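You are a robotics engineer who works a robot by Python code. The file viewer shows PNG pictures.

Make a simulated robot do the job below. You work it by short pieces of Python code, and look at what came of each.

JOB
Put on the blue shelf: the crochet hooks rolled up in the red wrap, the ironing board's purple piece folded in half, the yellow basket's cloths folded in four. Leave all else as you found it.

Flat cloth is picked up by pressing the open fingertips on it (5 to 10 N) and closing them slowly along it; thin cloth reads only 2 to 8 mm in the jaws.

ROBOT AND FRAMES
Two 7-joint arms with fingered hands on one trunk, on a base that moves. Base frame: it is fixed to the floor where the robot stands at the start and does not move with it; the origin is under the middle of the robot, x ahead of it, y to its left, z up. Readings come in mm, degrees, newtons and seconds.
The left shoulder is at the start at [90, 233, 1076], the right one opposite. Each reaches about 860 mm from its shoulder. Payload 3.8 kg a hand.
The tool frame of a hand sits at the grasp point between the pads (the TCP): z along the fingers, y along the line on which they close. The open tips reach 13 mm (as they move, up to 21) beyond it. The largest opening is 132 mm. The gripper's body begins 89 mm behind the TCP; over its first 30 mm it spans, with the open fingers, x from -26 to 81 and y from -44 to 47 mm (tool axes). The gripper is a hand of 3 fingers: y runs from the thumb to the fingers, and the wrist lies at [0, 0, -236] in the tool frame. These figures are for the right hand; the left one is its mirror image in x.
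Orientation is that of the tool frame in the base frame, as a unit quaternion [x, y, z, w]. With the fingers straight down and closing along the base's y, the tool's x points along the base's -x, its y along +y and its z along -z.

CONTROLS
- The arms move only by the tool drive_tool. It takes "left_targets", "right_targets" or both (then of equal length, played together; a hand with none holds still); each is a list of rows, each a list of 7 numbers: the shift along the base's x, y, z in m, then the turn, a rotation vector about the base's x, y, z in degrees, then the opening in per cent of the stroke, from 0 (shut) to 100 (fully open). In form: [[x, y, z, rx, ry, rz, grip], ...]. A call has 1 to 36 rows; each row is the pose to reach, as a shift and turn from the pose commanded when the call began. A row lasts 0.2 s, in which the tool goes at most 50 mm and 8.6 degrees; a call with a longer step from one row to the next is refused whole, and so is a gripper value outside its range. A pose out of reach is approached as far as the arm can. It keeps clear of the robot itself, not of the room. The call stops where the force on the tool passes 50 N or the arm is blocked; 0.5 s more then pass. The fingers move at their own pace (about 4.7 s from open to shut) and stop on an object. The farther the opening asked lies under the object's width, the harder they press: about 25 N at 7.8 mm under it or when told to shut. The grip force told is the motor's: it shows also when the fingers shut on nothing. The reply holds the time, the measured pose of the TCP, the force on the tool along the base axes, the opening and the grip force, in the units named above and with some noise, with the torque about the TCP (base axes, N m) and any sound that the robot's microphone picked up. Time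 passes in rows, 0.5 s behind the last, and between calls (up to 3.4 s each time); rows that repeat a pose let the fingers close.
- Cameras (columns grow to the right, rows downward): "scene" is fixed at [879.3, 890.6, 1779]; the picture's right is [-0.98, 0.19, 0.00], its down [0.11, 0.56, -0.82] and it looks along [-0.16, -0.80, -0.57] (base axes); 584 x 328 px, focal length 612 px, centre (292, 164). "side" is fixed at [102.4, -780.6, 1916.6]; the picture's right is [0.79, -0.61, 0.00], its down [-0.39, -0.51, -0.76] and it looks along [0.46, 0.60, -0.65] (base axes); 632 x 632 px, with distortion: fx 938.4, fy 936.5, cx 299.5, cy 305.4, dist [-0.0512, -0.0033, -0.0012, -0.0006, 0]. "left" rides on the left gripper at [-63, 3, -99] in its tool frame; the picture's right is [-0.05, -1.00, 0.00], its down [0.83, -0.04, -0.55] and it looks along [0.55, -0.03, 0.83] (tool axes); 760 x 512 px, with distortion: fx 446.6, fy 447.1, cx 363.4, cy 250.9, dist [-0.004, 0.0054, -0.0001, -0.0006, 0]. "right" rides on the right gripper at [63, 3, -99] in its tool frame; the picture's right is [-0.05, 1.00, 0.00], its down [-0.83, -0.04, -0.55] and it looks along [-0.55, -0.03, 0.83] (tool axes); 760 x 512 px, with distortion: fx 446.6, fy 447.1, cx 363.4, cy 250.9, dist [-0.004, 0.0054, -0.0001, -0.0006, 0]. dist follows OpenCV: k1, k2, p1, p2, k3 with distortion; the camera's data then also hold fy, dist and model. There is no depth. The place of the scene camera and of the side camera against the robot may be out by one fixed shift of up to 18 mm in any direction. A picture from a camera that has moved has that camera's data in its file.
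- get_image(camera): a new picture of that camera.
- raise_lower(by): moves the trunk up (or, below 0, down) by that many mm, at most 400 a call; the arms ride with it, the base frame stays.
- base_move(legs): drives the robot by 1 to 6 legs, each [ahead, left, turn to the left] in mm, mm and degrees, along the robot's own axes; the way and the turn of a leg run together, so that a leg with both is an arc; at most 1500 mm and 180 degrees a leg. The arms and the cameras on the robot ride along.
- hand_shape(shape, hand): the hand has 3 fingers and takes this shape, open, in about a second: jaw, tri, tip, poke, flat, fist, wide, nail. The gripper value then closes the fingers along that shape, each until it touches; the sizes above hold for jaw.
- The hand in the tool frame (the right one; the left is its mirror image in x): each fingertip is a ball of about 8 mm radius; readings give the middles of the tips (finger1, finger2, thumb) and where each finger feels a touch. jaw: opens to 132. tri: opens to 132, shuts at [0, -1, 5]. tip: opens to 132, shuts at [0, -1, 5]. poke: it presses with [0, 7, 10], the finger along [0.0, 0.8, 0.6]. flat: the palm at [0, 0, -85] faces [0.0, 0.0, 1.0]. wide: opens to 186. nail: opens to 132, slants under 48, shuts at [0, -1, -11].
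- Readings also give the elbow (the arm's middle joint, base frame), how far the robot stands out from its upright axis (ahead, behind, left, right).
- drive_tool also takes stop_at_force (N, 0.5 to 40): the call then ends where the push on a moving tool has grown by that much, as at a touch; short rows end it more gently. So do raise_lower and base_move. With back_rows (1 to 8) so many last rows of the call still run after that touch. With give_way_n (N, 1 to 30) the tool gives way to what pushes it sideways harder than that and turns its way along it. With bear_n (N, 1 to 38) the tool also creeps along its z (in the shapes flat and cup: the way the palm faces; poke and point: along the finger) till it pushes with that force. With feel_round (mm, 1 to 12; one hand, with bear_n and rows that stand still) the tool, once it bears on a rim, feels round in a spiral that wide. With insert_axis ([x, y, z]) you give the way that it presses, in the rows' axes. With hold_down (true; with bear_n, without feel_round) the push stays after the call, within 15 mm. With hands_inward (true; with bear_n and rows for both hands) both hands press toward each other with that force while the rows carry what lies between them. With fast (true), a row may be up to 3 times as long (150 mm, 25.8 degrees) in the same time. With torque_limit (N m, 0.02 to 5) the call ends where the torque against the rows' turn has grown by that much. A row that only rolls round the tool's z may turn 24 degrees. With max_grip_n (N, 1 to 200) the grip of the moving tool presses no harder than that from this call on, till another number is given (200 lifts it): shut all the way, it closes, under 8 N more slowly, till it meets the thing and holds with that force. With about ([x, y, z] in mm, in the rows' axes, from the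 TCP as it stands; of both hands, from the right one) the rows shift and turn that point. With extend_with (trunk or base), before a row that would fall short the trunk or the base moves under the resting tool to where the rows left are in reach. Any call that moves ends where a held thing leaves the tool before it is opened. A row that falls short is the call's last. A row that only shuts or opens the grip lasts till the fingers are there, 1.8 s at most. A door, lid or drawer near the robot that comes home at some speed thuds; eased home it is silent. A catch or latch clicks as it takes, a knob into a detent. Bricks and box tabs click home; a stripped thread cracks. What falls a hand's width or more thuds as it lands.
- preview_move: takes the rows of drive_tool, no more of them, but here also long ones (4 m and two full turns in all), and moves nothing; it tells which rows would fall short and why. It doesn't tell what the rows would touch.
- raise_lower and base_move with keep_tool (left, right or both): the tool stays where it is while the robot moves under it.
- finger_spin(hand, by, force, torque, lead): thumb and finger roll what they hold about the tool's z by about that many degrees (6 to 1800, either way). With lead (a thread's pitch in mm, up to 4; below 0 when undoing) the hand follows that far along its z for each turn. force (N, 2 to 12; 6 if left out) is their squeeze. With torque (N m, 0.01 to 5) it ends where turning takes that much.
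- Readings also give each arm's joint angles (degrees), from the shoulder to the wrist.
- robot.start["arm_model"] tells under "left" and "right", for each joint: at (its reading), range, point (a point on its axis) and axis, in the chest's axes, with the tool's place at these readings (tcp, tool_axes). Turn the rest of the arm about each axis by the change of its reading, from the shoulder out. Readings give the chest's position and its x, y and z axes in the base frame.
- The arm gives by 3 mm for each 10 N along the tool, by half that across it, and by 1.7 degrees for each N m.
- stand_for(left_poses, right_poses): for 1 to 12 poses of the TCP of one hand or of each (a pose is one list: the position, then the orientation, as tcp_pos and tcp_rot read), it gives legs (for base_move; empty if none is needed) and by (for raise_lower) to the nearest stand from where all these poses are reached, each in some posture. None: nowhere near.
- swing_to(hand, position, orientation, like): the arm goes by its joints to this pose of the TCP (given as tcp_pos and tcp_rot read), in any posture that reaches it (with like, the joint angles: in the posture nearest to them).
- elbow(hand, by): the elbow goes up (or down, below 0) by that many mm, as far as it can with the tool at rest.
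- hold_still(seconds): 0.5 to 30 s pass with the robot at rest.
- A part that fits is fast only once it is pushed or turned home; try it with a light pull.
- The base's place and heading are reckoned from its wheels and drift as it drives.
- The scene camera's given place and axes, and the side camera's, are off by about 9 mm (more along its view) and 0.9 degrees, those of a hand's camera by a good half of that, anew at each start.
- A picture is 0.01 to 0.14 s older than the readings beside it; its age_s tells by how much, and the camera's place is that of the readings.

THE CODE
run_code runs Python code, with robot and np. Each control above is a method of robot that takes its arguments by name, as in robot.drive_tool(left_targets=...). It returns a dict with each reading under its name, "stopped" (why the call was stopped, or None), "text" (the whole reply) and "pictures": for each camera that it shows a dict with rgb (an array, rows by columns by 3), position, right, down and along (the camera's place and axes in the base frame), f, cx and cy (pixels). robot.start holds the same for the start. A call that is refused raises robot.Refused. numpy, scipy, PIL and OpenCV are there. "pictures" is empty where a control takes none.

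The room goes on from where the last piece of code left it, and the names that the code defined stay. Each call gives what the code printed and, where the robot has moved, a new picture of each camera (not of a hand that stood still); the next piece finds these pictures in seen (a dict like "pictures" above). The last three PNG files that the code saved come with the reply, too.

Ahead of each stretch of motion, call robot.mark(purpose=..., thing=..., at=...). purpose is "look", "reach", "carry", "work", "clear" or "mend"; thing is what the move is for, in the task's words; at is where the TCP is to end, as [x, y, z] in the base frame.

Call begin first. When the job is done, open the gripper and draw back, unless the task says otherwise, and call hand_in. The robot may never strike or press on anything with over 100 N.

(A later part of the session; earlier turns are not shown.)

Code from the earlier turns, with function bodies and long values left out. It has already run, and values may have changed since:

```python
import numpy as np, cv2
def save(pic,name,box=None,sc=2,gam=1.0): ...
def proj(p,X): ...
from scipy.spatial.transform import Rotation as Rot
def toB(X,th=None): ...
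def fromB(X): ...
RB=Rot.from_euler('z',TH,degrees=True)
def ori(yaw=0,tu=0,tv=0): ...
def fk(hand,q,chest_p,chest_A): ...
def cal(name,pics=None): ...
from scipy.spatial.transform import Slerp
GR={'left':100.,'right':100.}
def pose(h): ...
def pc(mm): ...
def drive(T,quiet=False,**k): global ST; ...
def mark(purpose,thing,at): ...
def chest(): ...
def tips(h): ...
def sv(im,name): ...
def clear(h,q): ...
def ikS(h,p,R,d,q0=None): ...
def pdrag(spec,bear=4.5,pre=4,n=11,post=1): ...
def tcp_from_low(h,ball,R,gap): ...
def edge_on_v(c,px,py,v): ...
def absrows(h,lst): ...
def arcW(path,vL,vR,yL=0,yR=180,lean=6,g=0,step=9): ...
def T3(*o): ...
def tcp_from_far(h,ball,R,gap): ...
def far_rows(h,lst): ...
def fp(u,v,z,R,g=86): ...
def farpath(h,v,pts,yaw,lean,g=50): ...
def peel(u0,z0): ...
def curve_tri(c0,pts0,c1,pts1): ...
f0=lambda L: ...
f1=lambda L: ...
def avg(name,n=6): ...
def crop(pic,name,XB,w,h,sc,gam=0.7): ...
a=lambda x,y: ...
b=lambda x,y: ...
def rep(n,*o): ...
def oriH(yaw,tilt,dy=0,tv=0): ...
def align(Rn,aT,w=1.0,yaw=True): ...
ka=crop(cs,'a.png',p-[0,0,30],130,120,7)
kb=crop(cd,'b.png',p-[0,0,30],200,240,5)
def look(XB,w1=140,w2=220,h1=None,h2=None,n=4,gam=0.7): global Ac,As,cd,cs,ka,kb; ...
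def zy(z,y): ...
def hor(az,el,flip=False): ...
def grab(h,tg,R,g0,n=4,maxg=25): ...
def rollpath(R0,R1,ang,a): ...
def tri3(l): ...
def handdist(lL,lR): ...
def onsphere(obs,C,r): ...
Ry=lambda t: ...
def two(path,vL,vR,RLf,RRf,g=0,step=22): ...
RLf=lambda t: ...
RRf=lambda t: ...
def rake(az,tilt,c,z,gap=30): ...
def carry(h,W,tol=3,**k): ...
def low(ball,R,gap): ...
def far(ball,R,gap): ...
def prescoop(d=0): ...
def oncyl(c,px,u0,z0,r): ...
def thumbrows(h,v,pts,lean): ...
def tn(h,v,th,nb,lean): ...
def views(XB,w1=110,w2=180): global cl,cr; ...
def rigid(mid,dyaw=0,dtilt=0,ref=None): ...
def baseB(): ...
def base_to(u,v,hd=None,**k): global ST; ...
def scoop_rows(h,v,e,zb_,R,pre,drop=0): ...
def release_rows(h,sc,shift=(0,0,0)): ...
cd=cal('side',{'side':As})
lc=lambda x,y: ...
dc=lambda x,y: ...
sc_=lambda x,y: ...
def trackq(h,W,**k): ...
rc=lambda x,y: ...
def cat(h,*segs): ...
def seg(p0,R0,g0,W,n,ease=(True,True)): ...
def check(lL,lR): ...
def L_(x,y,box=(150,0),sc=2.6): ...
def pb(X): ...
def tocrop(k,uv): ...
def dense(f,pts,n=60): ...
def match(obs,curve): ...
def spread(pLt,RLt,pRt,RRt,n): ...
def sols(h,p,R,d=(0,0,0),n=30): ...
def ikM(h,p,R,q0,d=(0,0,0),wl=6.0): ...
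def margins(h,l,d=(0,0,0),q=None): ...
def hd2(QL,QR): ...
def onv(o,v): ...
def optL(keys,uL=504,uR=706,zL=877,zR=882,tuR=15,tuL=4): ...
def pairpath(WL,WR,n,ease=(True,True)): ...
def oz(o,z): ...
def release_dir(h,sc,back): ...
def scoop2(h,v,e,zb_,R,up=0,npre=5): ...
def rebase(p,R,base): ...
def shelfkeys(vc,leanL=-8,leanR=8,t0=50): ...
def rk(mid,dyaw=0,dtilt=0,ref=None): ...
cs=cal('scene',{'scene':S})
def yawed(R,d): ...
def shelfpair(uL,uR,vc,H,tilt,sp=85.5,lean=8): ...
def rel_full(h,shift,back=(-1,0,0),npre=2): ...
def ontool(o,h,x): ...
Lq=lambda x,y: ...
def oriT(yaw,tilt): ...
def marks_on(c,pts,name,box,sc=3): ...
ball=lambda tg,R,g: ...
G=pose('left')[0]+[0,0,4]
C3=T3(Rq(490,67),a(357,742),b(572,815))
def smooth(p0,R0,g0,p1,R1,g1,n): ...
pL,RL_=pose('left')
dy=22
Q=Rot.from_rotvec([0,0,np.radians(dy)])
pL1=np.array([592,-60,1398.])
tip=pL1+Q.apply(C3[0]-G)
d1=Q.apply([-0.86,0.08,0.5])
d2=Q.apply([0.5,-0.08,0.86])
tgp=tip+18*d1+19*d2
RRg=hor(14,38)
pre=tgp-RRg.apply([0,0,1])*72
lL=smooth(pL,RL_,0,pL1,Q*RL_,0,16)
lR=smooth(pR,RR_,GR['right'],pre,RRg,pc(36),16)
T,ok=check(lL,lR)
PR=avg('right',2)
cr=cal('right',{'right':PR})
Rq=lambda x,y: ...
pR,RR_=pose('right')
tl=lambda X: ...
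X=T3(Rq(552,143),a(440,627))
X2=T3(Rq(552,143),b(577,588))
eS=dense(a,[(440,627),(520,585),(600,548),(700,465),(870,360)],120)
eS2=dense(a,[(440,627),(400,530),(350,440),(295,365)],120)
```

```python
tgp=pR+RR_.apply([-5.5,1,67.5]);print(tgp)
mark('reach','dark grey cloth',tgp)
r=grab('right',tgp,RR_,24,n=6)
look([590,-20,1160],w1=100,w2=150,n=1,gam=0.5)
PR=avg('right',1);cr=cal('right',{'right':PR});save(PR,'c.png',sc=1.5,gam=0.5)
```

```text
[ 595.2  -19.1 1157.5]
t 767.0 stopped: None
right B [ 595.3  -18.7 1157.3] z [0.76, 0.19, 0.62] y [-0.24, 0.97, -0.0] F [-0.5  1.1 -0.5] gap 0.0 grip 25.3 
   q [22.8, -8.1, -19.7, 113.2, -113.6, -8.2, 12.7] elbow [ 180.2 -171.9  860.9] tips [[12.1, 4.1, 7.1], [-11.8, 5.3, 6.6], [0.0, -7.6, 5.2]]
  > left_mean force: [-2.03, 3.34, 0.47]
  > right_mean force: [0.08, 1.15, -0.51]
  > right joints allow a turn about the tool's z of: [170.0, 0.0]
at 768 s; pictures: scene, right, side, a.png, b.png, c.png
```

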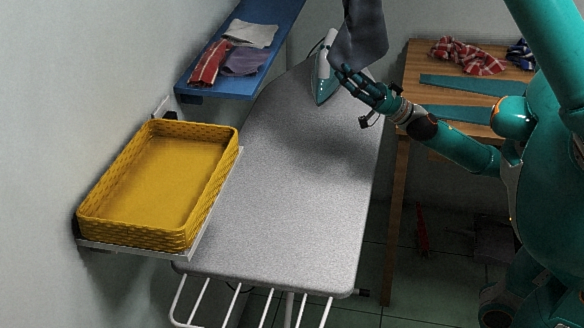

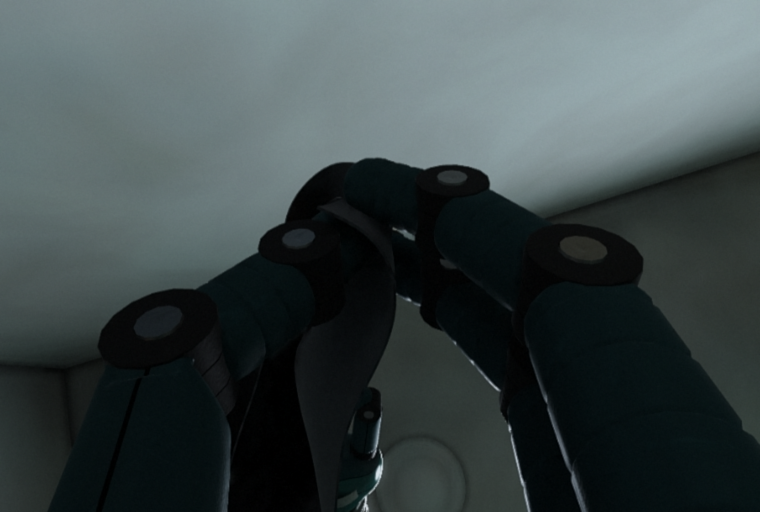

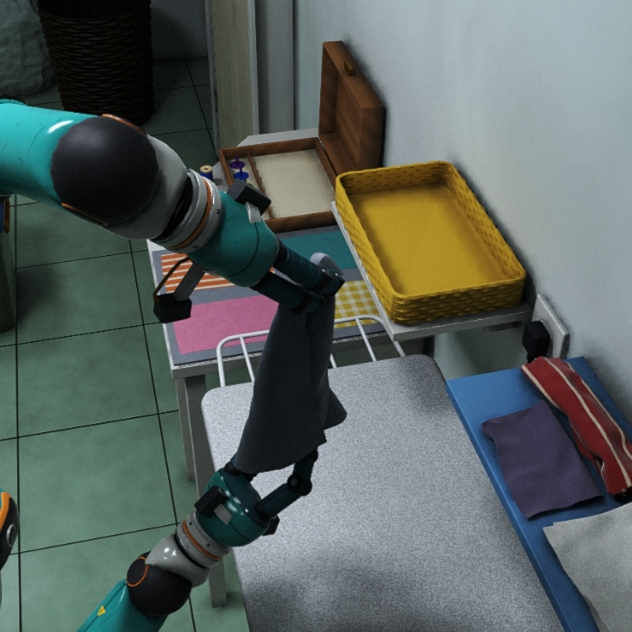

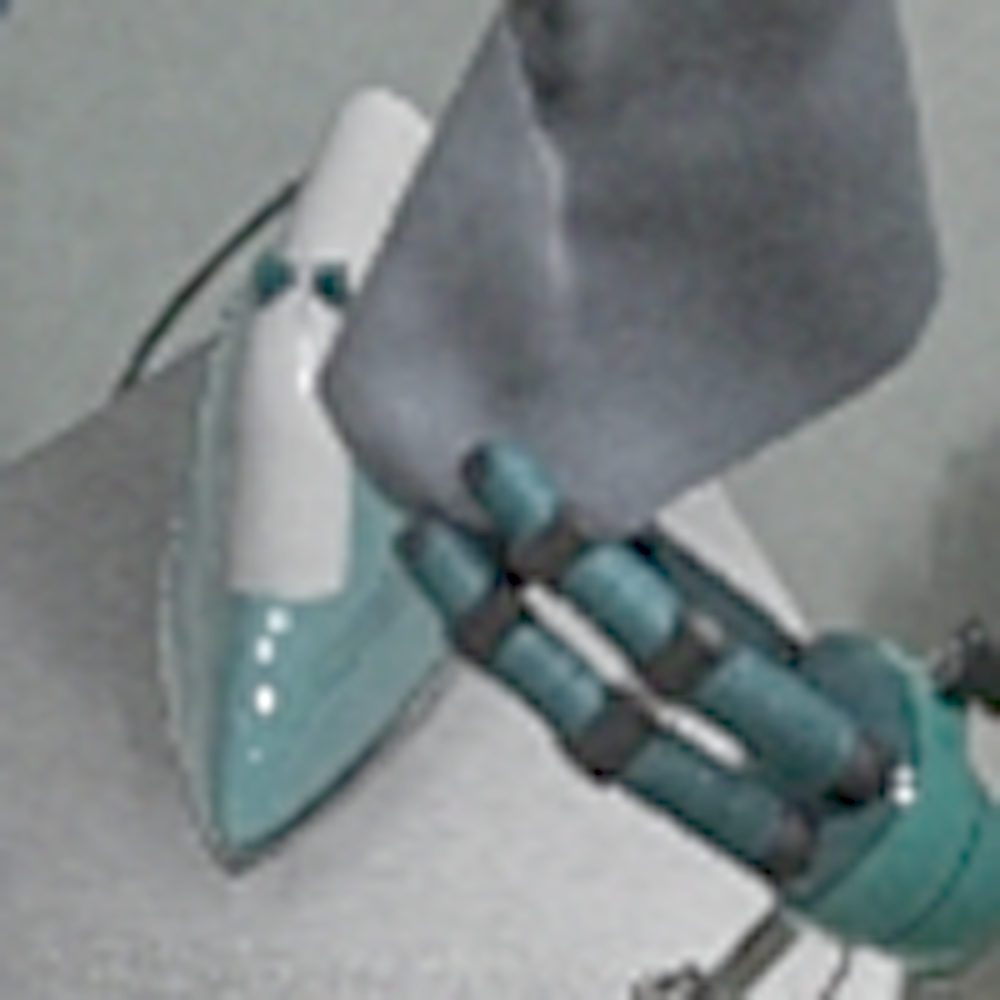

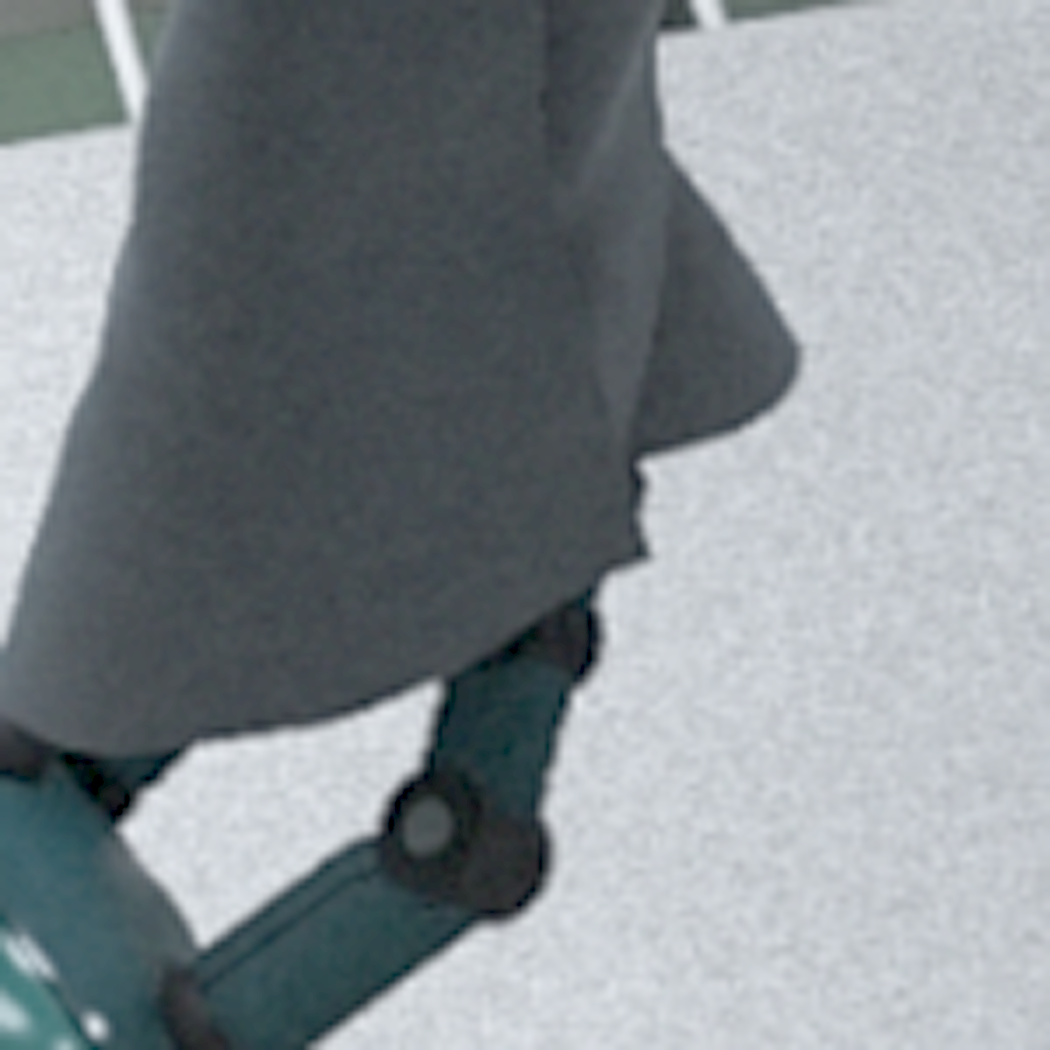

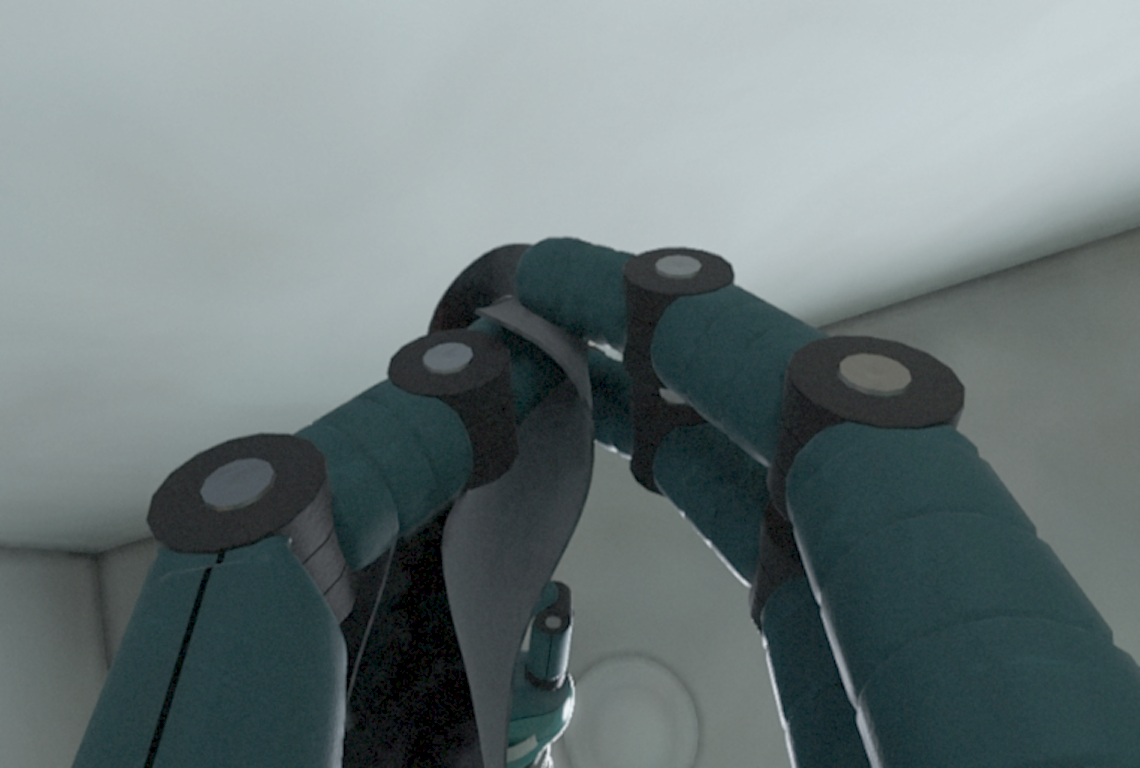

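```python
pL,RL_=pose('left');pR,RR_=pose('right')
RRt=ori(180,45,-12);RLr=hor(-55,-20,True)
sl=Slerp([0,1],Rot.concatenate([RL_,RLr]))
n1=17
sR=seg(pR,RR_,0,[([622,-36,1250],Slerp([0,1],Rot.concatenate([RR_,RRt]))(0.55),0),([626,-32,1320],RRt,0)],n1)
sL=seg(pL,RL_,0,[([600,50,1392],sl(0.15),0),([612,135,1335],sl(0.35),0),([615,145,1305],sl(0.42),0)],n1-2,ease=(True,True))
pe,Re,_=sL[-1]
sL+=[(pe+[0,0,-1.5*i],Re,pc(g)) for i,g in enumerate((30,30,35,40,45))]
sL+=seg(sL[-1][0],Re,pc(45),[([585,185,1250],sl(0.62),pc(55)),([539,160,1150],RLr,pc(50))],12)
sR+=[sR[-1]]*(len(sL)-len(sR))
print([int(np.linalg.norm(x[0]-y[0])) for x,y in zip(sL,sR)][:20])
T,ok=check(sL,sR);print(handdist(sL,sR)[0])
```

```text
[237, 225, 213, 204, 196, 190, 187, 181, 177, 174, 174, 176, 177, 178, 178, 178, 178, 178, 178, 178]
left 32 step 19 turn 4.4 clear ((192, 'fing', 'basket', 30), 0.0)
right 32 step 12 turn 8.1 clear ((167, 'fing', 'blue', 5), 34.6)
hands 88 [ 100.  103.  -87.  131.  135.  -11. -124.] [ 124.   35.  -55.   81. -117.  113.   61.]
every row is in reach
[203, 191, 179, 172, 168, 168, 141, 136, 125, 117, 111, 107, 104, 99, 96, 91, 88, 89, 90, 90, 98, 112, 130, 146, 157, 166, 175, 185, 195, 206, 210, 213]
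at 768 s; pictures: scene, side
```

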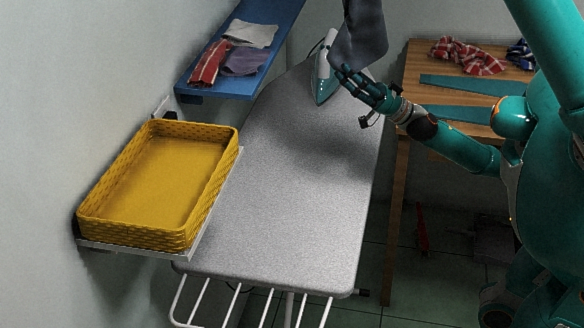

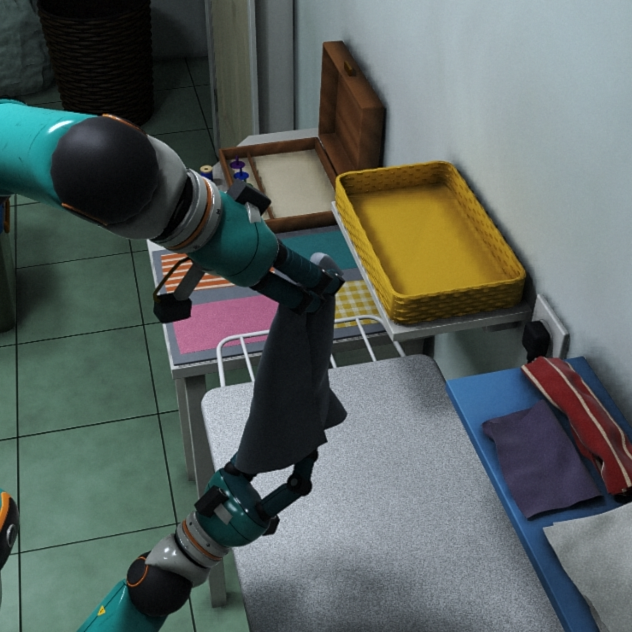

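```python
mark('work','dark grey cloth',[626,-32,1320])
r=drive(T)
ST=dict(robot.hold_still(seconds=1.5))
look([630,-20,1180],w1=130,w2=200,h1=170,h2=220,n=2,gam=0.5)
PL=avg('left',2);cl=cal('left',{'left':PL});PR=avg('right',2);cr=cal('right',{'right':PR})
sv((255*(np.concatenate([PL['rgb'],PR['rgb']],0)/255.)**0.5).astype(np.uint8),'c.png')
```

```text
t 776.5 stopped: None
left B [ 539.4  160.3 1149.9] z [0.54, -0.77, -0.34] y [-0.82, -0.57, -0.0] F [-2.3  2.7  0.9] gap 50.6 grip 0.0 
   q [99.6, 103.1, -86.5, 131.5, 135.9, -10.9, -124.8] elbow [ 195.8  543.8 1279.2] tips [[-12.3, 33.9, 4.7], [11.7, 33.3, 5.3], [0.0, -35.9, 4.2]]
right B [ 625.7  -32.  1320. ] z [0.71, -0.19, -0.68] y [-0.7, -0.08, -0.71] F [-0.5  0.7 -0.4] gap 0.0 grip 25.4 
   q [132.9, 39.5, -71.5, 81.7, 75.7, -102.2, -114.6] elbow [ 373.2 -257.6 1386.9] tips [[12.0, -1.6, 4.1], [-11.4, 3.9, 5.9], [0.3, -6.4, 4.1]]
  > left joints allow a turn about the tool's z of: [50.0, -320.0]
  > right joints allow a turn about the tool's z of: [290.0, -50.0]
at 779 s; pictures: scene, right, left, side, a.png, b.png, c.png
```

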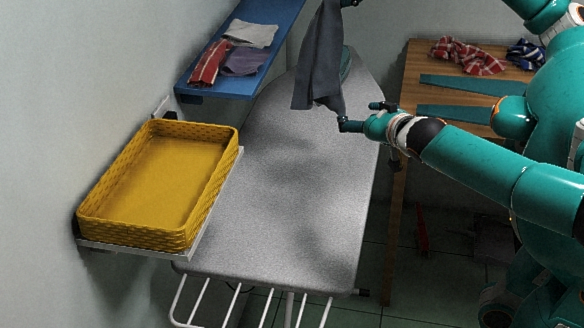

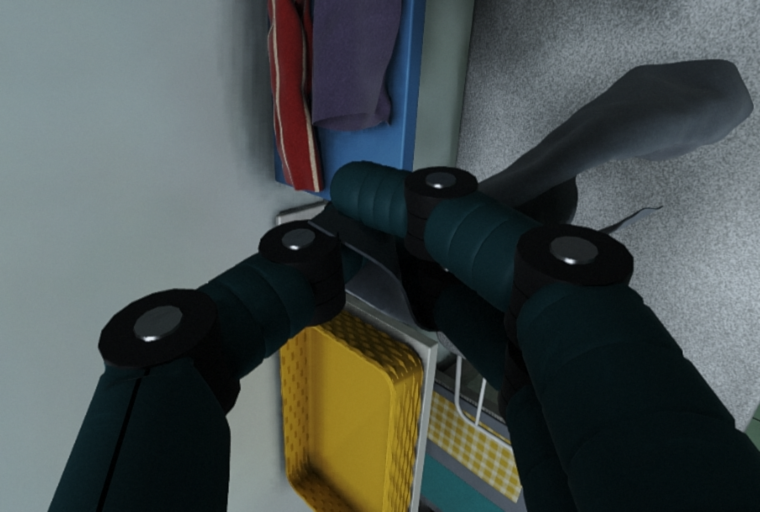

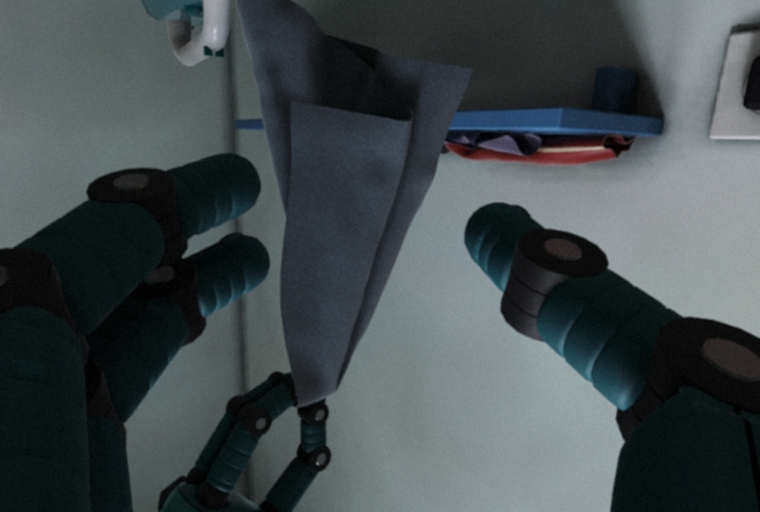

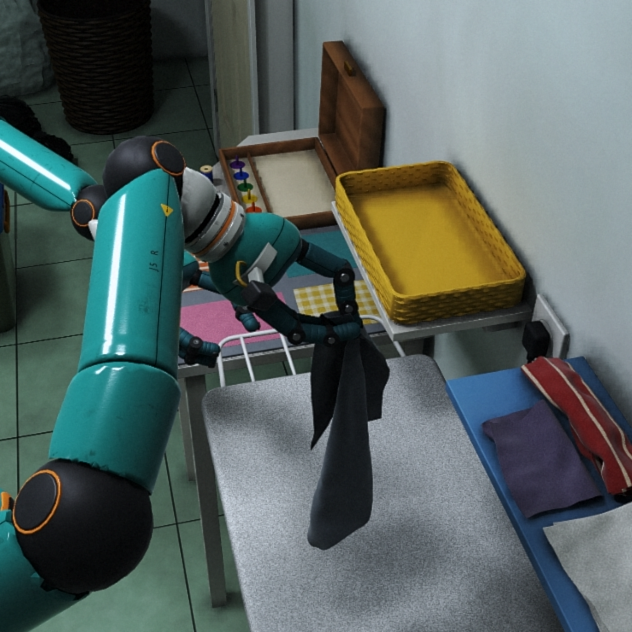

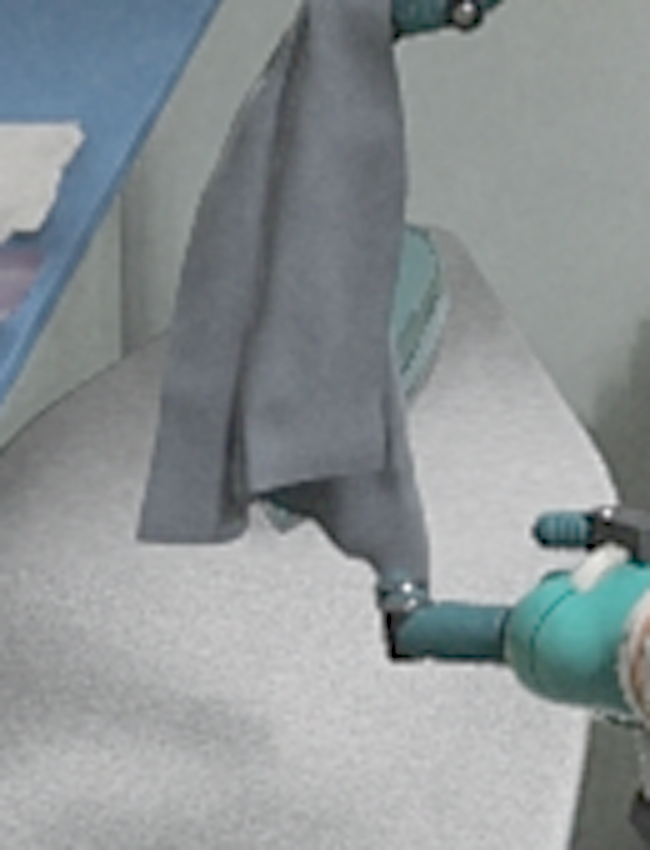

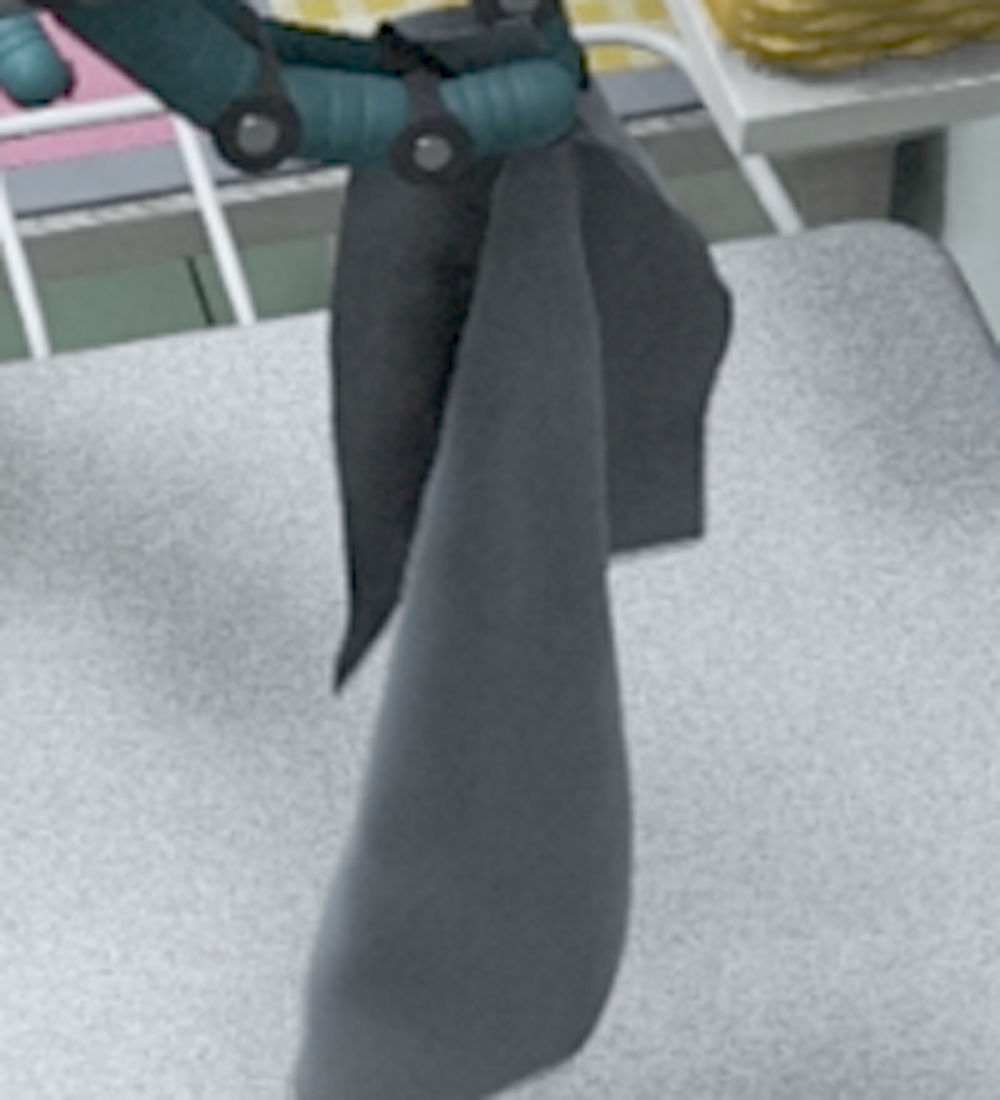

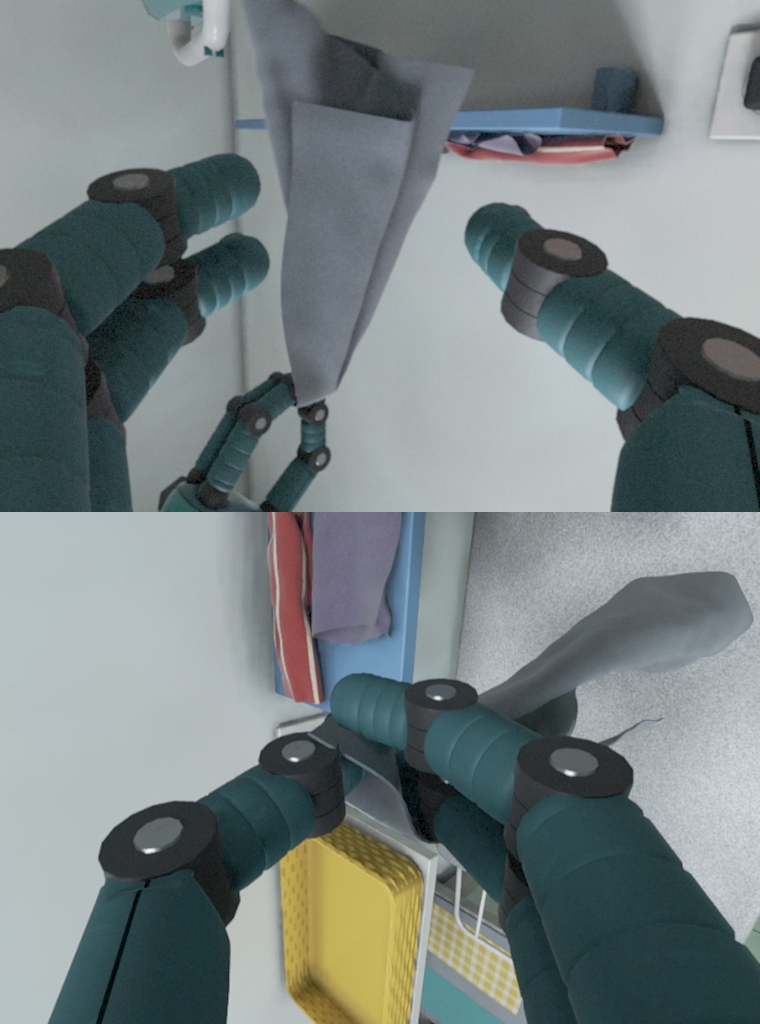

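```python
G=pose('right')[0]
C1=T3((cl,293,101),b(335,693),(cr,662,207));print('C1',C1,np.linalg.norm(C1[0]-G),T3(a(383,470),b(335,693)),T3((cl,293,101),b(335,693)))
print('other corner',T3((cl,473,69),b(703,537)),T3(a(137,540),b(703,537)))
eR=dense(lambda x,y:(cr,x,y),[(662,207),(645,209),(625,221),(603,232)],60)
eD=dense(b,[(335,693),(370,648),(400,600)],60)
print('side edge (left x side)');match([(cl,320,106),(cl,345,110),(cl,370,115)],eD)
print('side edge (left x right)');match([(cl,320,106),(cl,345,110),(cl,370,115)],eR)
print('side edge end (left x scene)',T3((cl,410,121),a(248,495)))
eD2=dense(b,[(335,693),(350,625),(342,520),(332,400),(335,280),(350,175)],120)
print('edge A');match([(cl,292,130),(cl,290,170),(cl,286,220),(cl,282,280),(cl,286,340)],eD2)
```

```text
C1 (array([ 601. ,    3.9, 1108.2]), [2.5, 5.1, 3.7]) 216.04935301675746 (array([ 600.1,    5.9, 1113.5]), [1.0, 1.0]) (array([ 600.1,    9.1, 1107.4]), [2.6, 2.6])
other corner (array([ 701.9,   54.1, 1083.8]), [4.0, 4.0]) (array([ 700.9,   50.7, 1092. ]), [1.3, 1.3])
side edge (left x side)
(array([ 610. ,   18.3, 1108.4]), 0.0, 21)
(array([ 620.3,   29.1, 1110.2]), 0.0, 51)
(array([ 627.1,   37.6, 1109.8]), 4.8, 59)
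side edge (left x right)
(array([ 615. ,   10.2, 1107.8]), 0.0, 31)
(array([ 625.8,   20.9, 1109.6]), 0.0, 56)
(array([ 632.7,   26.6, 1109.5]), 6.5, 59)
side edge end (left x scene) (array([ 652.5,   47.4, 1116. ]), [1.8, 1.8])
edge A
(array([ 600.6,    2. , 1122.3]), 0.1, 3)
(array([ 601.8,   -3.5, 1146.4]), 0.1, 16)
(array([ 599.5,   -4.5, 1178.1]), 0.1, 38)
(array([ 596.7,   -5.5, 1218.2]), 0.1, 67)
(array([ 598.4,   -3.6, 1260.8]), 0.2, 103)
at 779 s; pictures: none, as the robot has not moved
```

```python
pR,RR_=pose('right');tip0=np.array([600,7,1108.]);dA0=np.array([0.02,-0.22,0.975]);dB0=np.array([0.68,0.73,0.05])
def present(dy,p1):
    Q=Rot.from_rotvec([0,0,np.radians(dy)]);p1=np.array(p1,float);tip=p1+Q.apply(tip0-pR);dA=Q.apply(dA0);dB=Q.apply(dB0)
    return Q,tip,dA,dB
for dy,p1 in((-45,[590,-60,1300]),(-55,[585,-70,1295]),(-65,[575,-80,1290])):
    Q,tip,dA,dB=present(dy,p1)
    lR=smooth(pR,RR_,0,p1,Q*RR_,0,8);m=margins('right',lR);print(dy,m[:2],np.round(m[2][-1]),tip.round())
    tgp=tip+18*dA+19*dB;az=np.degrees(np.arctan2(dB[1],dB[0]));RLg=zy(hor(az,-2).apply([0,0,1]),-np.cross(dA,dB))
    for seed in([40,15,-17,109,-150,25,72],[70,60,-50,120,-90,40,60]):
        q,e=ikM('left',tgp,RLg,seed);q2,e2=ikM('left',tgp-RLg.apply([0,0,58]),RLg,q);print('   az',round(az),np.round(q),round(e,1),np.round(q2),hd2([q],[m[2][-1]]),toB(fk('left',q,*chest())[2][3]).round())
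print(RLg.as_matrix().round(2))
```

```text
-45 (12, np.float64(0.0)) [ 157.   19. -123.   59.  116. -102.  -90.] [ 599.  -14. 1088.]
   az 2 [  16.  -21.   -7.  117. -162.   24.   43.] 148.2 [  -2.  -21.  -20.  126. -162.   18.   38.] [214] [142. 125. 871.]
   az 2 [ 101.   32.  -73.  116. -162.  107.  170.] 79.3 [ 100.   32.  -71.  125. -162.  113.  170.] [79] [ 444.  271. 1205.]
-55 (6, np.float64(0.0)) [ 154.   16. -127.   52.  120. -108.  -87.] [ 602.  -26. 1083.]
   az -8 [  20.  -21.   -6.  118. -162.   34.   46.] 115.8 [   6.  -21.  -15.  129. -162.   33.   43.] [198] [163. 122. 875.]
   az -8 [ 100.   37.  -74.  119. -162.   95.  170.] 78.5 [  98.   35.  -71.  130. -162.  107.  170.] [79] [ 440.  297. 1208.]
-65 (2, np.float64(0.0)) [ 153.   12. -133.   46.  126. -113.  -84.] [ 599.  -40. 1078.]
   az -18 [  23.  -21.   -7.  118. -162.   43.   48.] 83.2 [  12.  -21.  -13.  130. -162.   45.   47.] [183] [178. 120. 880.]
   az -18 [  23.  -21.   -7.  118. -162.   43.   48.] 83.2 [  12.  -21.  -13.  130. -162.   45.   47.] [183] [178. 120. 880.]
[[-0.  -0.3  0.9]
 [-0.2 -0.9 -0.3]
 [ 1.  -0.2 -0. ]]
at 779 s; pictures: none, as the robot has not moved
```

```python
def spread2(pL,RL_,pR,RR_,pLt,RLt,pRt,RRt,n):
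    m0=(pL+pR)/2;m1=(np.array(pLt,float)+pRt)/2;d0=pL-pR;d1=np.array(pLt,float)-pRt
    ax=np.cross(d0,d1);an=np.arctan2(np.linalg.norm(ax),d0@d1);ax/=np.linalg.norm(ax)
    vv=np.ones(n);vv[0]=vv[-1]=.45;vv[1]=vv[-2]=.85;tt=np.cumsum(vv)/vv.sum();tt[-1]=1
    sl=Slerp([0,1],Rot.concatenate([RL_,RLt]));sr=Slerp([0,1],Rot.concatenate([RR_,RRt]));lL=[];lR=[]
    for t in tt:
        d=Rot.from_rotvec(ax*an*t).apply(d0);d*=(np.linalg.norm(d0)*(1-t)+np.linalg.norm(d1)*t-6*np.sin(np.pi*t))/np.linalg.norm(d)
        m=m0+(m1-m0)*t;lL.append((m+d/2,sl(t),0));lR.append((m-d/2,sr(t),0))
    return lL,lR
v0=40;Lh=195
keysR=[(v0-5,Lh-8,5,-15),(v0-40,Lh-35,-3,-20),(v0-100,100,-14,-28),(v0-55,70,-23,-30),(v0-20,23,-29,-30)]
for dy,p1 in((-35,[595,-45,1310]),(-50,[590,-60,1300])):
    Q,tip,dA,dB=present(dy,p1);tgp=tip+18*dA+19*dB;az=np.degrees(np.arctan2(dB[1],dB[0]))
    mR0=margins('right',smooth(pR,RR_,0,p1,Q*RR_,0,6))
    for up in(0,1):
        RLg=zy(hor(az-8,-8).apply([0,0,1]),np.cross(dA,dB)*(1 if up else -1));yl=-90 if up else 90
        lL,lR=spread2(tgp,RLg,np.array(p1,float),Q*RR_,[700,v0+45,1125],ori(yl,12,-12),[503,v0+45,1125],ori(90,5,10),10)
        for v,H,tn_,tf in keysR:
            lL.append((np.array([700,v,877+H]),ori(yl,12,tf),0));lR.append((np.array([503,v,882+H]),ori(90,4,tn_),0))
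        mR=margins('right',lR,q=mR0[2][-1]);print('dy',dy,'up',up,'right',mR[:2],np.round(mR[2][-1]))
        S_=sols('left',tgp,RLg,n=14);seen_=[]
        for mg,q in S_:
            if any(np.abs(np.array(q)-s).max()<30 for s in seen_): continue
            seen_.append(np.array(q));m=margins('left',lL,q=np.array(q,float))
            print('   ',mg,q,'->',m[:2],np.round(m[2][9]).tolist(),np.round(m[2][-1]).tolist(),min(hd2(m[2],mR[2])))
```

```text
dy -35 up 0 right (13, np.float64(0.0)) [ 128.    5. -121.   76.  122.  -76.  -13.]
    21 [54, 2, -38, 118, 142, 94, 123] -> (2, np.float64(88.6)) [131.0, -12.0, 115.0, 61.0, 94.0, 94.0, -109.0] [114.0, -19.0, 129.0, 67.0, 116.0, 77.0, -123.0] -73
    21 [53, 2, -38, 118, -38, -94, -57] -> (2, np.float64(149.9)) [150.0, 43.0, -142.0, 107.0, 90.0, -19.0, -170.0] [116.0, 32.0, -133.0, 67.0, -4.0, 30.0, -85.0] -18
    7 [108, 33, -90, 119, 18, -108, 14] -> (12, np.float64(0.0)) [134.0, 40.0, -122.0, 61.0, -37.0, 65.0, -59.0] [108.0, 37.0, -115.0, 67.0, -36.0, 34.0, -66.0] 31
    6 [75, 22, -58, 119, -15, -109, -27] -> (2, np.float64(149.9)) [150.0, 43.0, -142.0, 107.0, 90.0, -19.0, -170.0] [116.0, 32.0, -133.0, 67.0, -4.0, 30.0, -85.0] -18
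dy -35 up 1 right (13, np.float64(0.0)) [ 128.    5. -121.   76.  122.  -76.  -13.]
    22 [52, 0, -37, 118, -39, -93, 121] -> (20, np.float64(0.0)) [104.0, 40.0, -56.0, 61.0, 88.0, -94.0, -45.0] [78.0, 35.0, -55.0, 67.0, 85.0, -64.0, -48.0] 28
    21 [136, 26, -117, 119, 38, -94, -138] -> (2, np.float64(150.1)) [150.0, 43.0, -142.0, 107.0, -90.0, 19.0, -170.0] [120.0, 27.0, -145.0, 67.0, -161.0, -31.0, -100.0] -18
    17 [129, 29, -111, 119, -147, 98, 36] -> (2, np.float64(150.1)) [150.0, 43.0, -142.0, 107.0, -90.0, 19.0, -170.0] [120.0, 27.0, -145.0, 67.0, -161.0, -31.0, -100.0] -18
    9 [43, -14, -29, 117, 132, 80, -72] -> (2, np.float64(376.5)) [53.0, 36.0, -58.0, 120.0, 162.0, 77.0, -170.0] [106.0, 38.0, -112.0, 67.0, 140.0, -35.0, -64.0] -34
    3 [105, 33, -87, 119, 15, -109, -169] -> (2, np.float64(150.1)) [150.0, 43.0, -142.0, 107.0, -90.0, 19.0, -170.0] [120.0, 27.0, -145.0, 67.0, -161.0, -31.0, -100.0] -18
dy -50 up 0 right (9, np.float64(0.0)) [ 129.    4. -122.   76.  123.  -75.  -13.]
    23 [47, 2, -32, 121, -25, -79, -66] -> (2, np.float64(149.9)) [150.0, 43.0, -142.0, 107.0, 90.0, -19.0, -170.0] [116.0, 32.0, -133.0, 67.0, -4.0, 30.0, -85.0] -19
    21 [126, 35, -113, 123, 18, -86, 33] -> (20, np.float64(0.0)) [134.0, 41.0, -122.0, 61.0, -37.0, 65.0, -59.0] [108.0, 37.0, -115.0, 67.0, -36.0, 34.0, -66.0] 31
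    21 [71, 29, -56, 123, -9, -91, -28] -> (2, np.float64(149.9)) [150.0, 43.0, -142.0, 107.0, 90.0, -19.0, -170.0] [116.0, 32.0, -133.0, 67.0, -4.0, 30.0, -85.0] -19
    12 [41, -9, -26, 121, 152, 74, 102] -> (2, np.float64(130.5)) [134.0, -10.0, 122.0, 61.0, 89.0, 91.0, -109.0] [114.0, -19.0, 129.0, 67.0, 116.0, 77.0, -123.0] -73
dy -50 up 1 right (9, np.float64(0.0)) [ 129.    4. -122.   76.  123.  -75.  -13.]
    22 [58, 18, -44, 122, -17, -87, 134] -> (20, np.float64(0.0)) [106.0, 41.0, -62.0, 61.0, 93.0, -91.0, -45.0] [80.0, 36.0, -61.0, 67.0, 89.0, -61.0, -48.0] 29
    7 [38, -16, -23, 121, 150, 70, -86] -> (2, np.float64(376.5)) [53.0, 36.0, -58.0, 120.0, 162.0, 77.0, -170.0] [106.0, 38.0, -112.0, 67.0, 140.0, -35.0, -64.0] -31
    5 [36, -18, -21, 121, -30, -68, 92] -> (19, np.float64(0.0)) [103.0, 40.0, -55.0, 61.0, 87.0, -95.0, -45.0] [77.0, 34.0, -54.0, 67.0, 83.0, -65.0, -48.0] 27
    2 [127, 34, -114, 123, -162, 86, 34] -> (2, np.float64(150.1)) [150.0, 43.0, -142.0, 107.0, -90.0, 19.0, -170.0] [120.0, 27.0, -145.0, 67.0, -161.0, -31.0, -100.0] -19
    2 [57, 16, -42, 122, 162, 86, -48] -> (2, np.float64(376.5)) [53.0, 36.0, -58.0, 120.0, 162.0, 77.0, -170.0] [106.0, 38.0, -112.0, 67.0, 140.0, -35.0, -64.0] -31
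at 779 s; pictures: none, as the robot has not moved
```

```python
dy=-50;p1=np.array([622,-85,1275.])
Q,tip,dA,dB=present(dy,p1);tgp=tip+18*dA+19*dB;az=np.degrees(np.arctan2(dB[1],dB[0]));print(tip,tgp,az)
mR0=margins('right',smooth(pR,RR_,0,p1,Q*RR_,0,6));print(mR0[:2],np.round(mR0[2][-1]))
q0=np.array(ST['left_joint angles'])
for up,seed in((0,[126,35,-113,123,18,-86,33]),(1,[58,18,-44,122,-17,-87,134])):
    RLg=zy(hor(az-10,-8).apply([0,0,1]),np.cross(dA,dB)*(1 if up else -1));pre=tgp-RLg.apply([0,0,62])
    q,e=ikM('left',pre,RLg,seed);print('up',up,np.round(q),e)
    for t in np.linspace(0,1,8):
        qq=q0+(q-q0)*t;T_,R_,pp=fk('left',qq,*chest());print('   ',toB(T_).round(),'elbow',toB(pp[3]).round(),'wrist',toB(pp[5]).round(),clear('left',qq),hd2([qq],[mR0[2][-1]]))
    yl=-90 if up else 90
    lL,lR=spread2(tgp,RLg,p1,Q*RR_,[700,v0+45,1125],ori(yl,12,-12),[503,v0+45,1125],ori(90,5,10),10)
    print('  z path',[x[1].apply([0,0,1]).round(1).tolist() for x in lL[::2]]);m=margins('left',lL,q=q);print(m[:2])
```

```text
[ 635.1  -40.1 1063.2] [ 651.3  -43.9 1081.7] -2.969085763146896
(12, np.float64(0.0)) [ 151.   18. -125.   53.  115. -103.  -90.]
up 0 [ 126.   32. -114.  126.   16.  -91.   36.] 0.00474242595243383
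    [ 540.  161. 1150.] elbow [ 196.  543. 1279.] wrist [ 412.  342. 1230.] (192, 'fing', 'basket') [195]
    [ 509.  115. 1085.] elbow [ 250.  525. 1279.] wrist [ 429.  293. 1218.] (209, 'fing', 'bshelf') [210]
    [ 493.   99. 1025.] elbow [ 300.  495. 1283.] wrist [ 438.  241. 1206.] (223, 'fing', 'bshelf') [231]
    [502. 100. 984.] elbow [ 343.  455. 1290.] wrist [ 437.  189. 1193.] (223, 'fing', 'bshelf') [210]
    [532.  99. 971.] elbow [ 377.  408. 1299.] wrist [ 428.  139. 1180.] (208, 'fing', 'bshelf') [191]
    [571.  80. 989.] elbow [ 401.  354. 1309.] wrist [ 412.   93. 1164.] (194, 'fing', 'bshelf') [181]
    [ 597.   35. 1033.] elbow [ 414.  296. 1318.] wrist [ 389.   54. 1145.] (176, 'fing', 'blue') [167]
    [ 591.  -30. 1090.] elbow [ 416.  237. 1325.] wrist [ 363.   22. 1123.] (172, 'fing', 'blue') [137]
  z path [[0.9, -0.3, -0.1], [0.8, -0.6, -0.3], [0.5, -0.7, -0.5], [0.3, -0.5, -0.8], [0.2, -0.3, -0.9]]
(22, np.float64(0.0))
up 1 [ 55.  17. -47. 125. -20. -88. 134.] 0.003949453570514755
    [ 540.  161. 1150.] elbow [ 196.  543. 1279.] wrist [ 412.  342. 1230.] (192, 'fing', 'basket') [195]
    [ 511.  104. 1076.] elbow [ 261.  525. 1260.] wrist [ 432.  287. 1204.] (210, 'fing', 'bshelf') [207]
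    [ 498.   67. 1016.] elbow [ 316.  499. 1224.] wrist [ 439.  230. 1175.] (237, 'fing', 'bshelf') [219]
    [506.  29. 980.] elbow [ 358.  465. 1175.] wrist [ 434.  176. 1150.] (263, 'fing', 'bshelf') [212]
    [528. -15. 975.] elbow [ 383.  424. 1119.] wrist [ 420.  127. 1130.] (253, 'fing', 'blue') [197]
    [ 554.  -53. 1003.] elbow [ 391.  377. 1060.] wrist [ 400.   84. 1119.] (216, 'fing', 'blue') [170]
    [ 578.  -62. 1049.] elbow [ 381.  326. 1005.] wrist [ 380.   49. 1117.] (190, 'fing', 'blue') [135]
    [ 591.  -30. 1090.] elbow [356. 271. 957.] wrist [ 363.   22. 1123.] (172, 'fing', 'blue') [96]
  z path [[0.9, -0.3, -0.1], [0.8, -0.6, -0.3], [0.5, -0.7, -0.5], [0.3, -0.5, -0.8], [0.2, -0.3, -0.9]]
(25, np.float64(0.0))
at 779 s; pictures: none, as the robot has not moved
```

```python
def chain(h,poses,q,step=12):
    out=[];p0,R0=poses[0]
    for p,R in poses[1:]:
        n=max(2,int(np.degrees((R*R0.inv()).magnitude())/step)+1,int(np.linalg.norm(np.array(p)-p0)/60));out+=smooth(p0,R0,0,p,R,0,n);p0,R0=np.array(p,float),R
    m=margins(h,out,q=np.array(q,float));return m[0],m[1],np.round(m[2][-1])
baseS=(200,-110,-21)
def shelfposes(vc,sp,ll,lr,side):
    K=[(745,1330,62),(830,1305,60),(912,1255,58),(880,1200,50),(825,1143,42)]
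    return [rebase([u,vc+side*sp/2,z],ori(180,t,ll if side>0 else lr),baseS) for u,z,t in K]
for nm,q,yl in(('A',[108,37,-115,67,-36,34,-66],90),('B',[80,36,-61,67,89,-61,-48],-90)):
    P=[(np.array([700,20,900.]),ori(yl,12,-30)),(np.array([690,55,975.]),ori(yl,12,-30)),(np.array([510,25,960.]),ori(180,40,-12)),(np.array([510,25,865.]),ori(180,40,-12)),(np.array([640,25,1140.]),ori(180,48,-12))]
    r1=chain('left',P,q);print(nm,'scoop',r1)
    S=shelfposes(-378,72,-18,4,1);print('   shelf',chain('left',[P[-1]]+S[:3],r1[2]),chain('left',[P[-1]]+S,r1[2]))
P=[(np.array([503,20,905.]),ori(90,4,-29)),(np.array([503,55,975.]),ori(90,4,-29)),(np.array([500,-47,965.]),ori(180,40,12)),(np.array([510,-47,870.]),ori(180,40,12)),(np.array([640,-47,1140.]),ori(180,48,12))]
r1=chain('right',P,[128,5,-121,76,122,-76,-13]);print('right scoop',r1)
S=shelfposes(-378,72,-18,4,-1);print('   shelf',chain('right',[P[-1]]+S[:3],r1[2]),chain('right',[P[-1]]+S,r1[2]))
```

```text
A scoop (2, np.float64(0.0), array([ 146.,   48., -120.,  111.,   71.,  -44.,  -73.]))
   shelf (21, np.float64(0.0), array([ 131.,   32., -102.,   58.,   74.,  -56.,  -94.])) (21, np.float64(0.0), array([ 128.,   37., -101.,   78.,   79.,  -59.,  -83.]))
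B scoop (10, np.float64(0.0), array([109.,  52., -72., 111.,  59., -76., -90.]))
   shelf (23, np.float64(0.0), array([ 119.,   32.,  -76.,   58.,   55.,  -68., -100.])) (23, np.float64(0.0), array([112.,  36., -75.,  78.,  62., -76., -89.]))
right scoop (5, np.float64(0.0), array([ 145.,   53., -121.,  113.,   70.,  -42.,  -76.]))
   shelf (11, np.float64(0.0), array([ 122.,   37.,  -92.,   47.,  102.,  -42., -160.])) (11, np.float64(0.0), array([ 118.,   49.,  -92.,   74.,   96.,  -50., -147.]))
at 779 s; pictures: none, as the robot has not moved
```

```python
RLg=zy(hor(az-10,-8).apply([0,0,1]),-np.cross(dA,dB));pre=tgp-RLg.apply([0,0,72])
qA,e=ikM('left',pre,RLg,[126,35,-113,123,18,-86,33])
pL,RL_=pose('left')
Rs_=[RB.inv()*Rot.from_matrix(fk('left',q0+(qA-q0)*t,*chest())[1]) for t in(0.25,0.5,0.75)]
lL=seg(pL,RL_,GR['left'],[([528,130,1095],Rs_[0],pc(45)),([540,85,1050],Rs_[1],pc(40)),([565,25,1050],Rs_[2],pc(36)),(pre,RLg,pc(36))],20)
lR=smooth(pR,RR_,0,p1,Q*RR_,0,14);lR+=[lR[-1]]*6
T,ok=check(lL,lR);m=margins('left',lL);print(m[:2],np.round(m[2][-1]))
if ok:
    mark('reach','dark grey cloth',tgp)
    r=drive(T)
    look([630,-45,1100],w1=100,w2=160,n=1,gam=0.5)
    PL=avg('left',1);cl=cal('left',{'left':PL});PR=avg('right',1);cr=cal('right',{'right':PR})
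    sv((255*(np.concatenate([PL['rgb'],PR['rgb']],0)/255.)**0.5).astype(np.uint8),'c.png')
```

```text
left 20 step 18 turn 6.8 clear ((182, 'fing', 'blue', 19), 0.0)
right 20 step 9 turn 6.5 clear ((204, 'fing', 'blue', 12), 0.0)
hands 128 [ 118.   35. -106.  128.   13.  -95.   27.] [ 142.   22. -104.   53.   95. -113.  -87.]
every row is in reach
(13, np.float64(0.0)) [ 124.   33. -111.  128.   16.  -93.   33.]
t 783.9 stopped: None
left B [ 581.   -28.4 1092.3] z [0.97, -0.22, -0.14] y [-0.24, -0.96, -0.14] F [-4.   3.1  1.3] gap 36.3 grip 0.0 
   q [126.1, 31.5, -113.3, 128.0, 17.3, -92.7, 36.5] elbow [ 414.7  234.6 1328.1] tips [[-11.5, 26.0, 4.7], [12.2, 26.8, 5.6], [0.1, -26.8, 4.2]]
right B [ 621.7  -84.8 1275.5] z [0.31, -0.66, -0.69] y [-0.51, 0.49, -0.7] F [-0.4  0.7 -0.1] gap 0.0 grip 24.7 
   q [145.5, 21.1, -112.0, 53.2, 102.6, -109.1, -88.0] elbow [ 347.3 -146.9 1406.1] tips [[12.0, -1.6, 4.1], [-12.1, 1.2, 5.6], [0.3, -6.4, 4.1]]
  > left joints allow a turn about the tool's z of: [260.0, -250.0]
  > right joints allow a turn about the tool's z of: [260.0, -80.0]
at 784 s; pictures: scene, right, left, side, a.png, b.png, c.png
```

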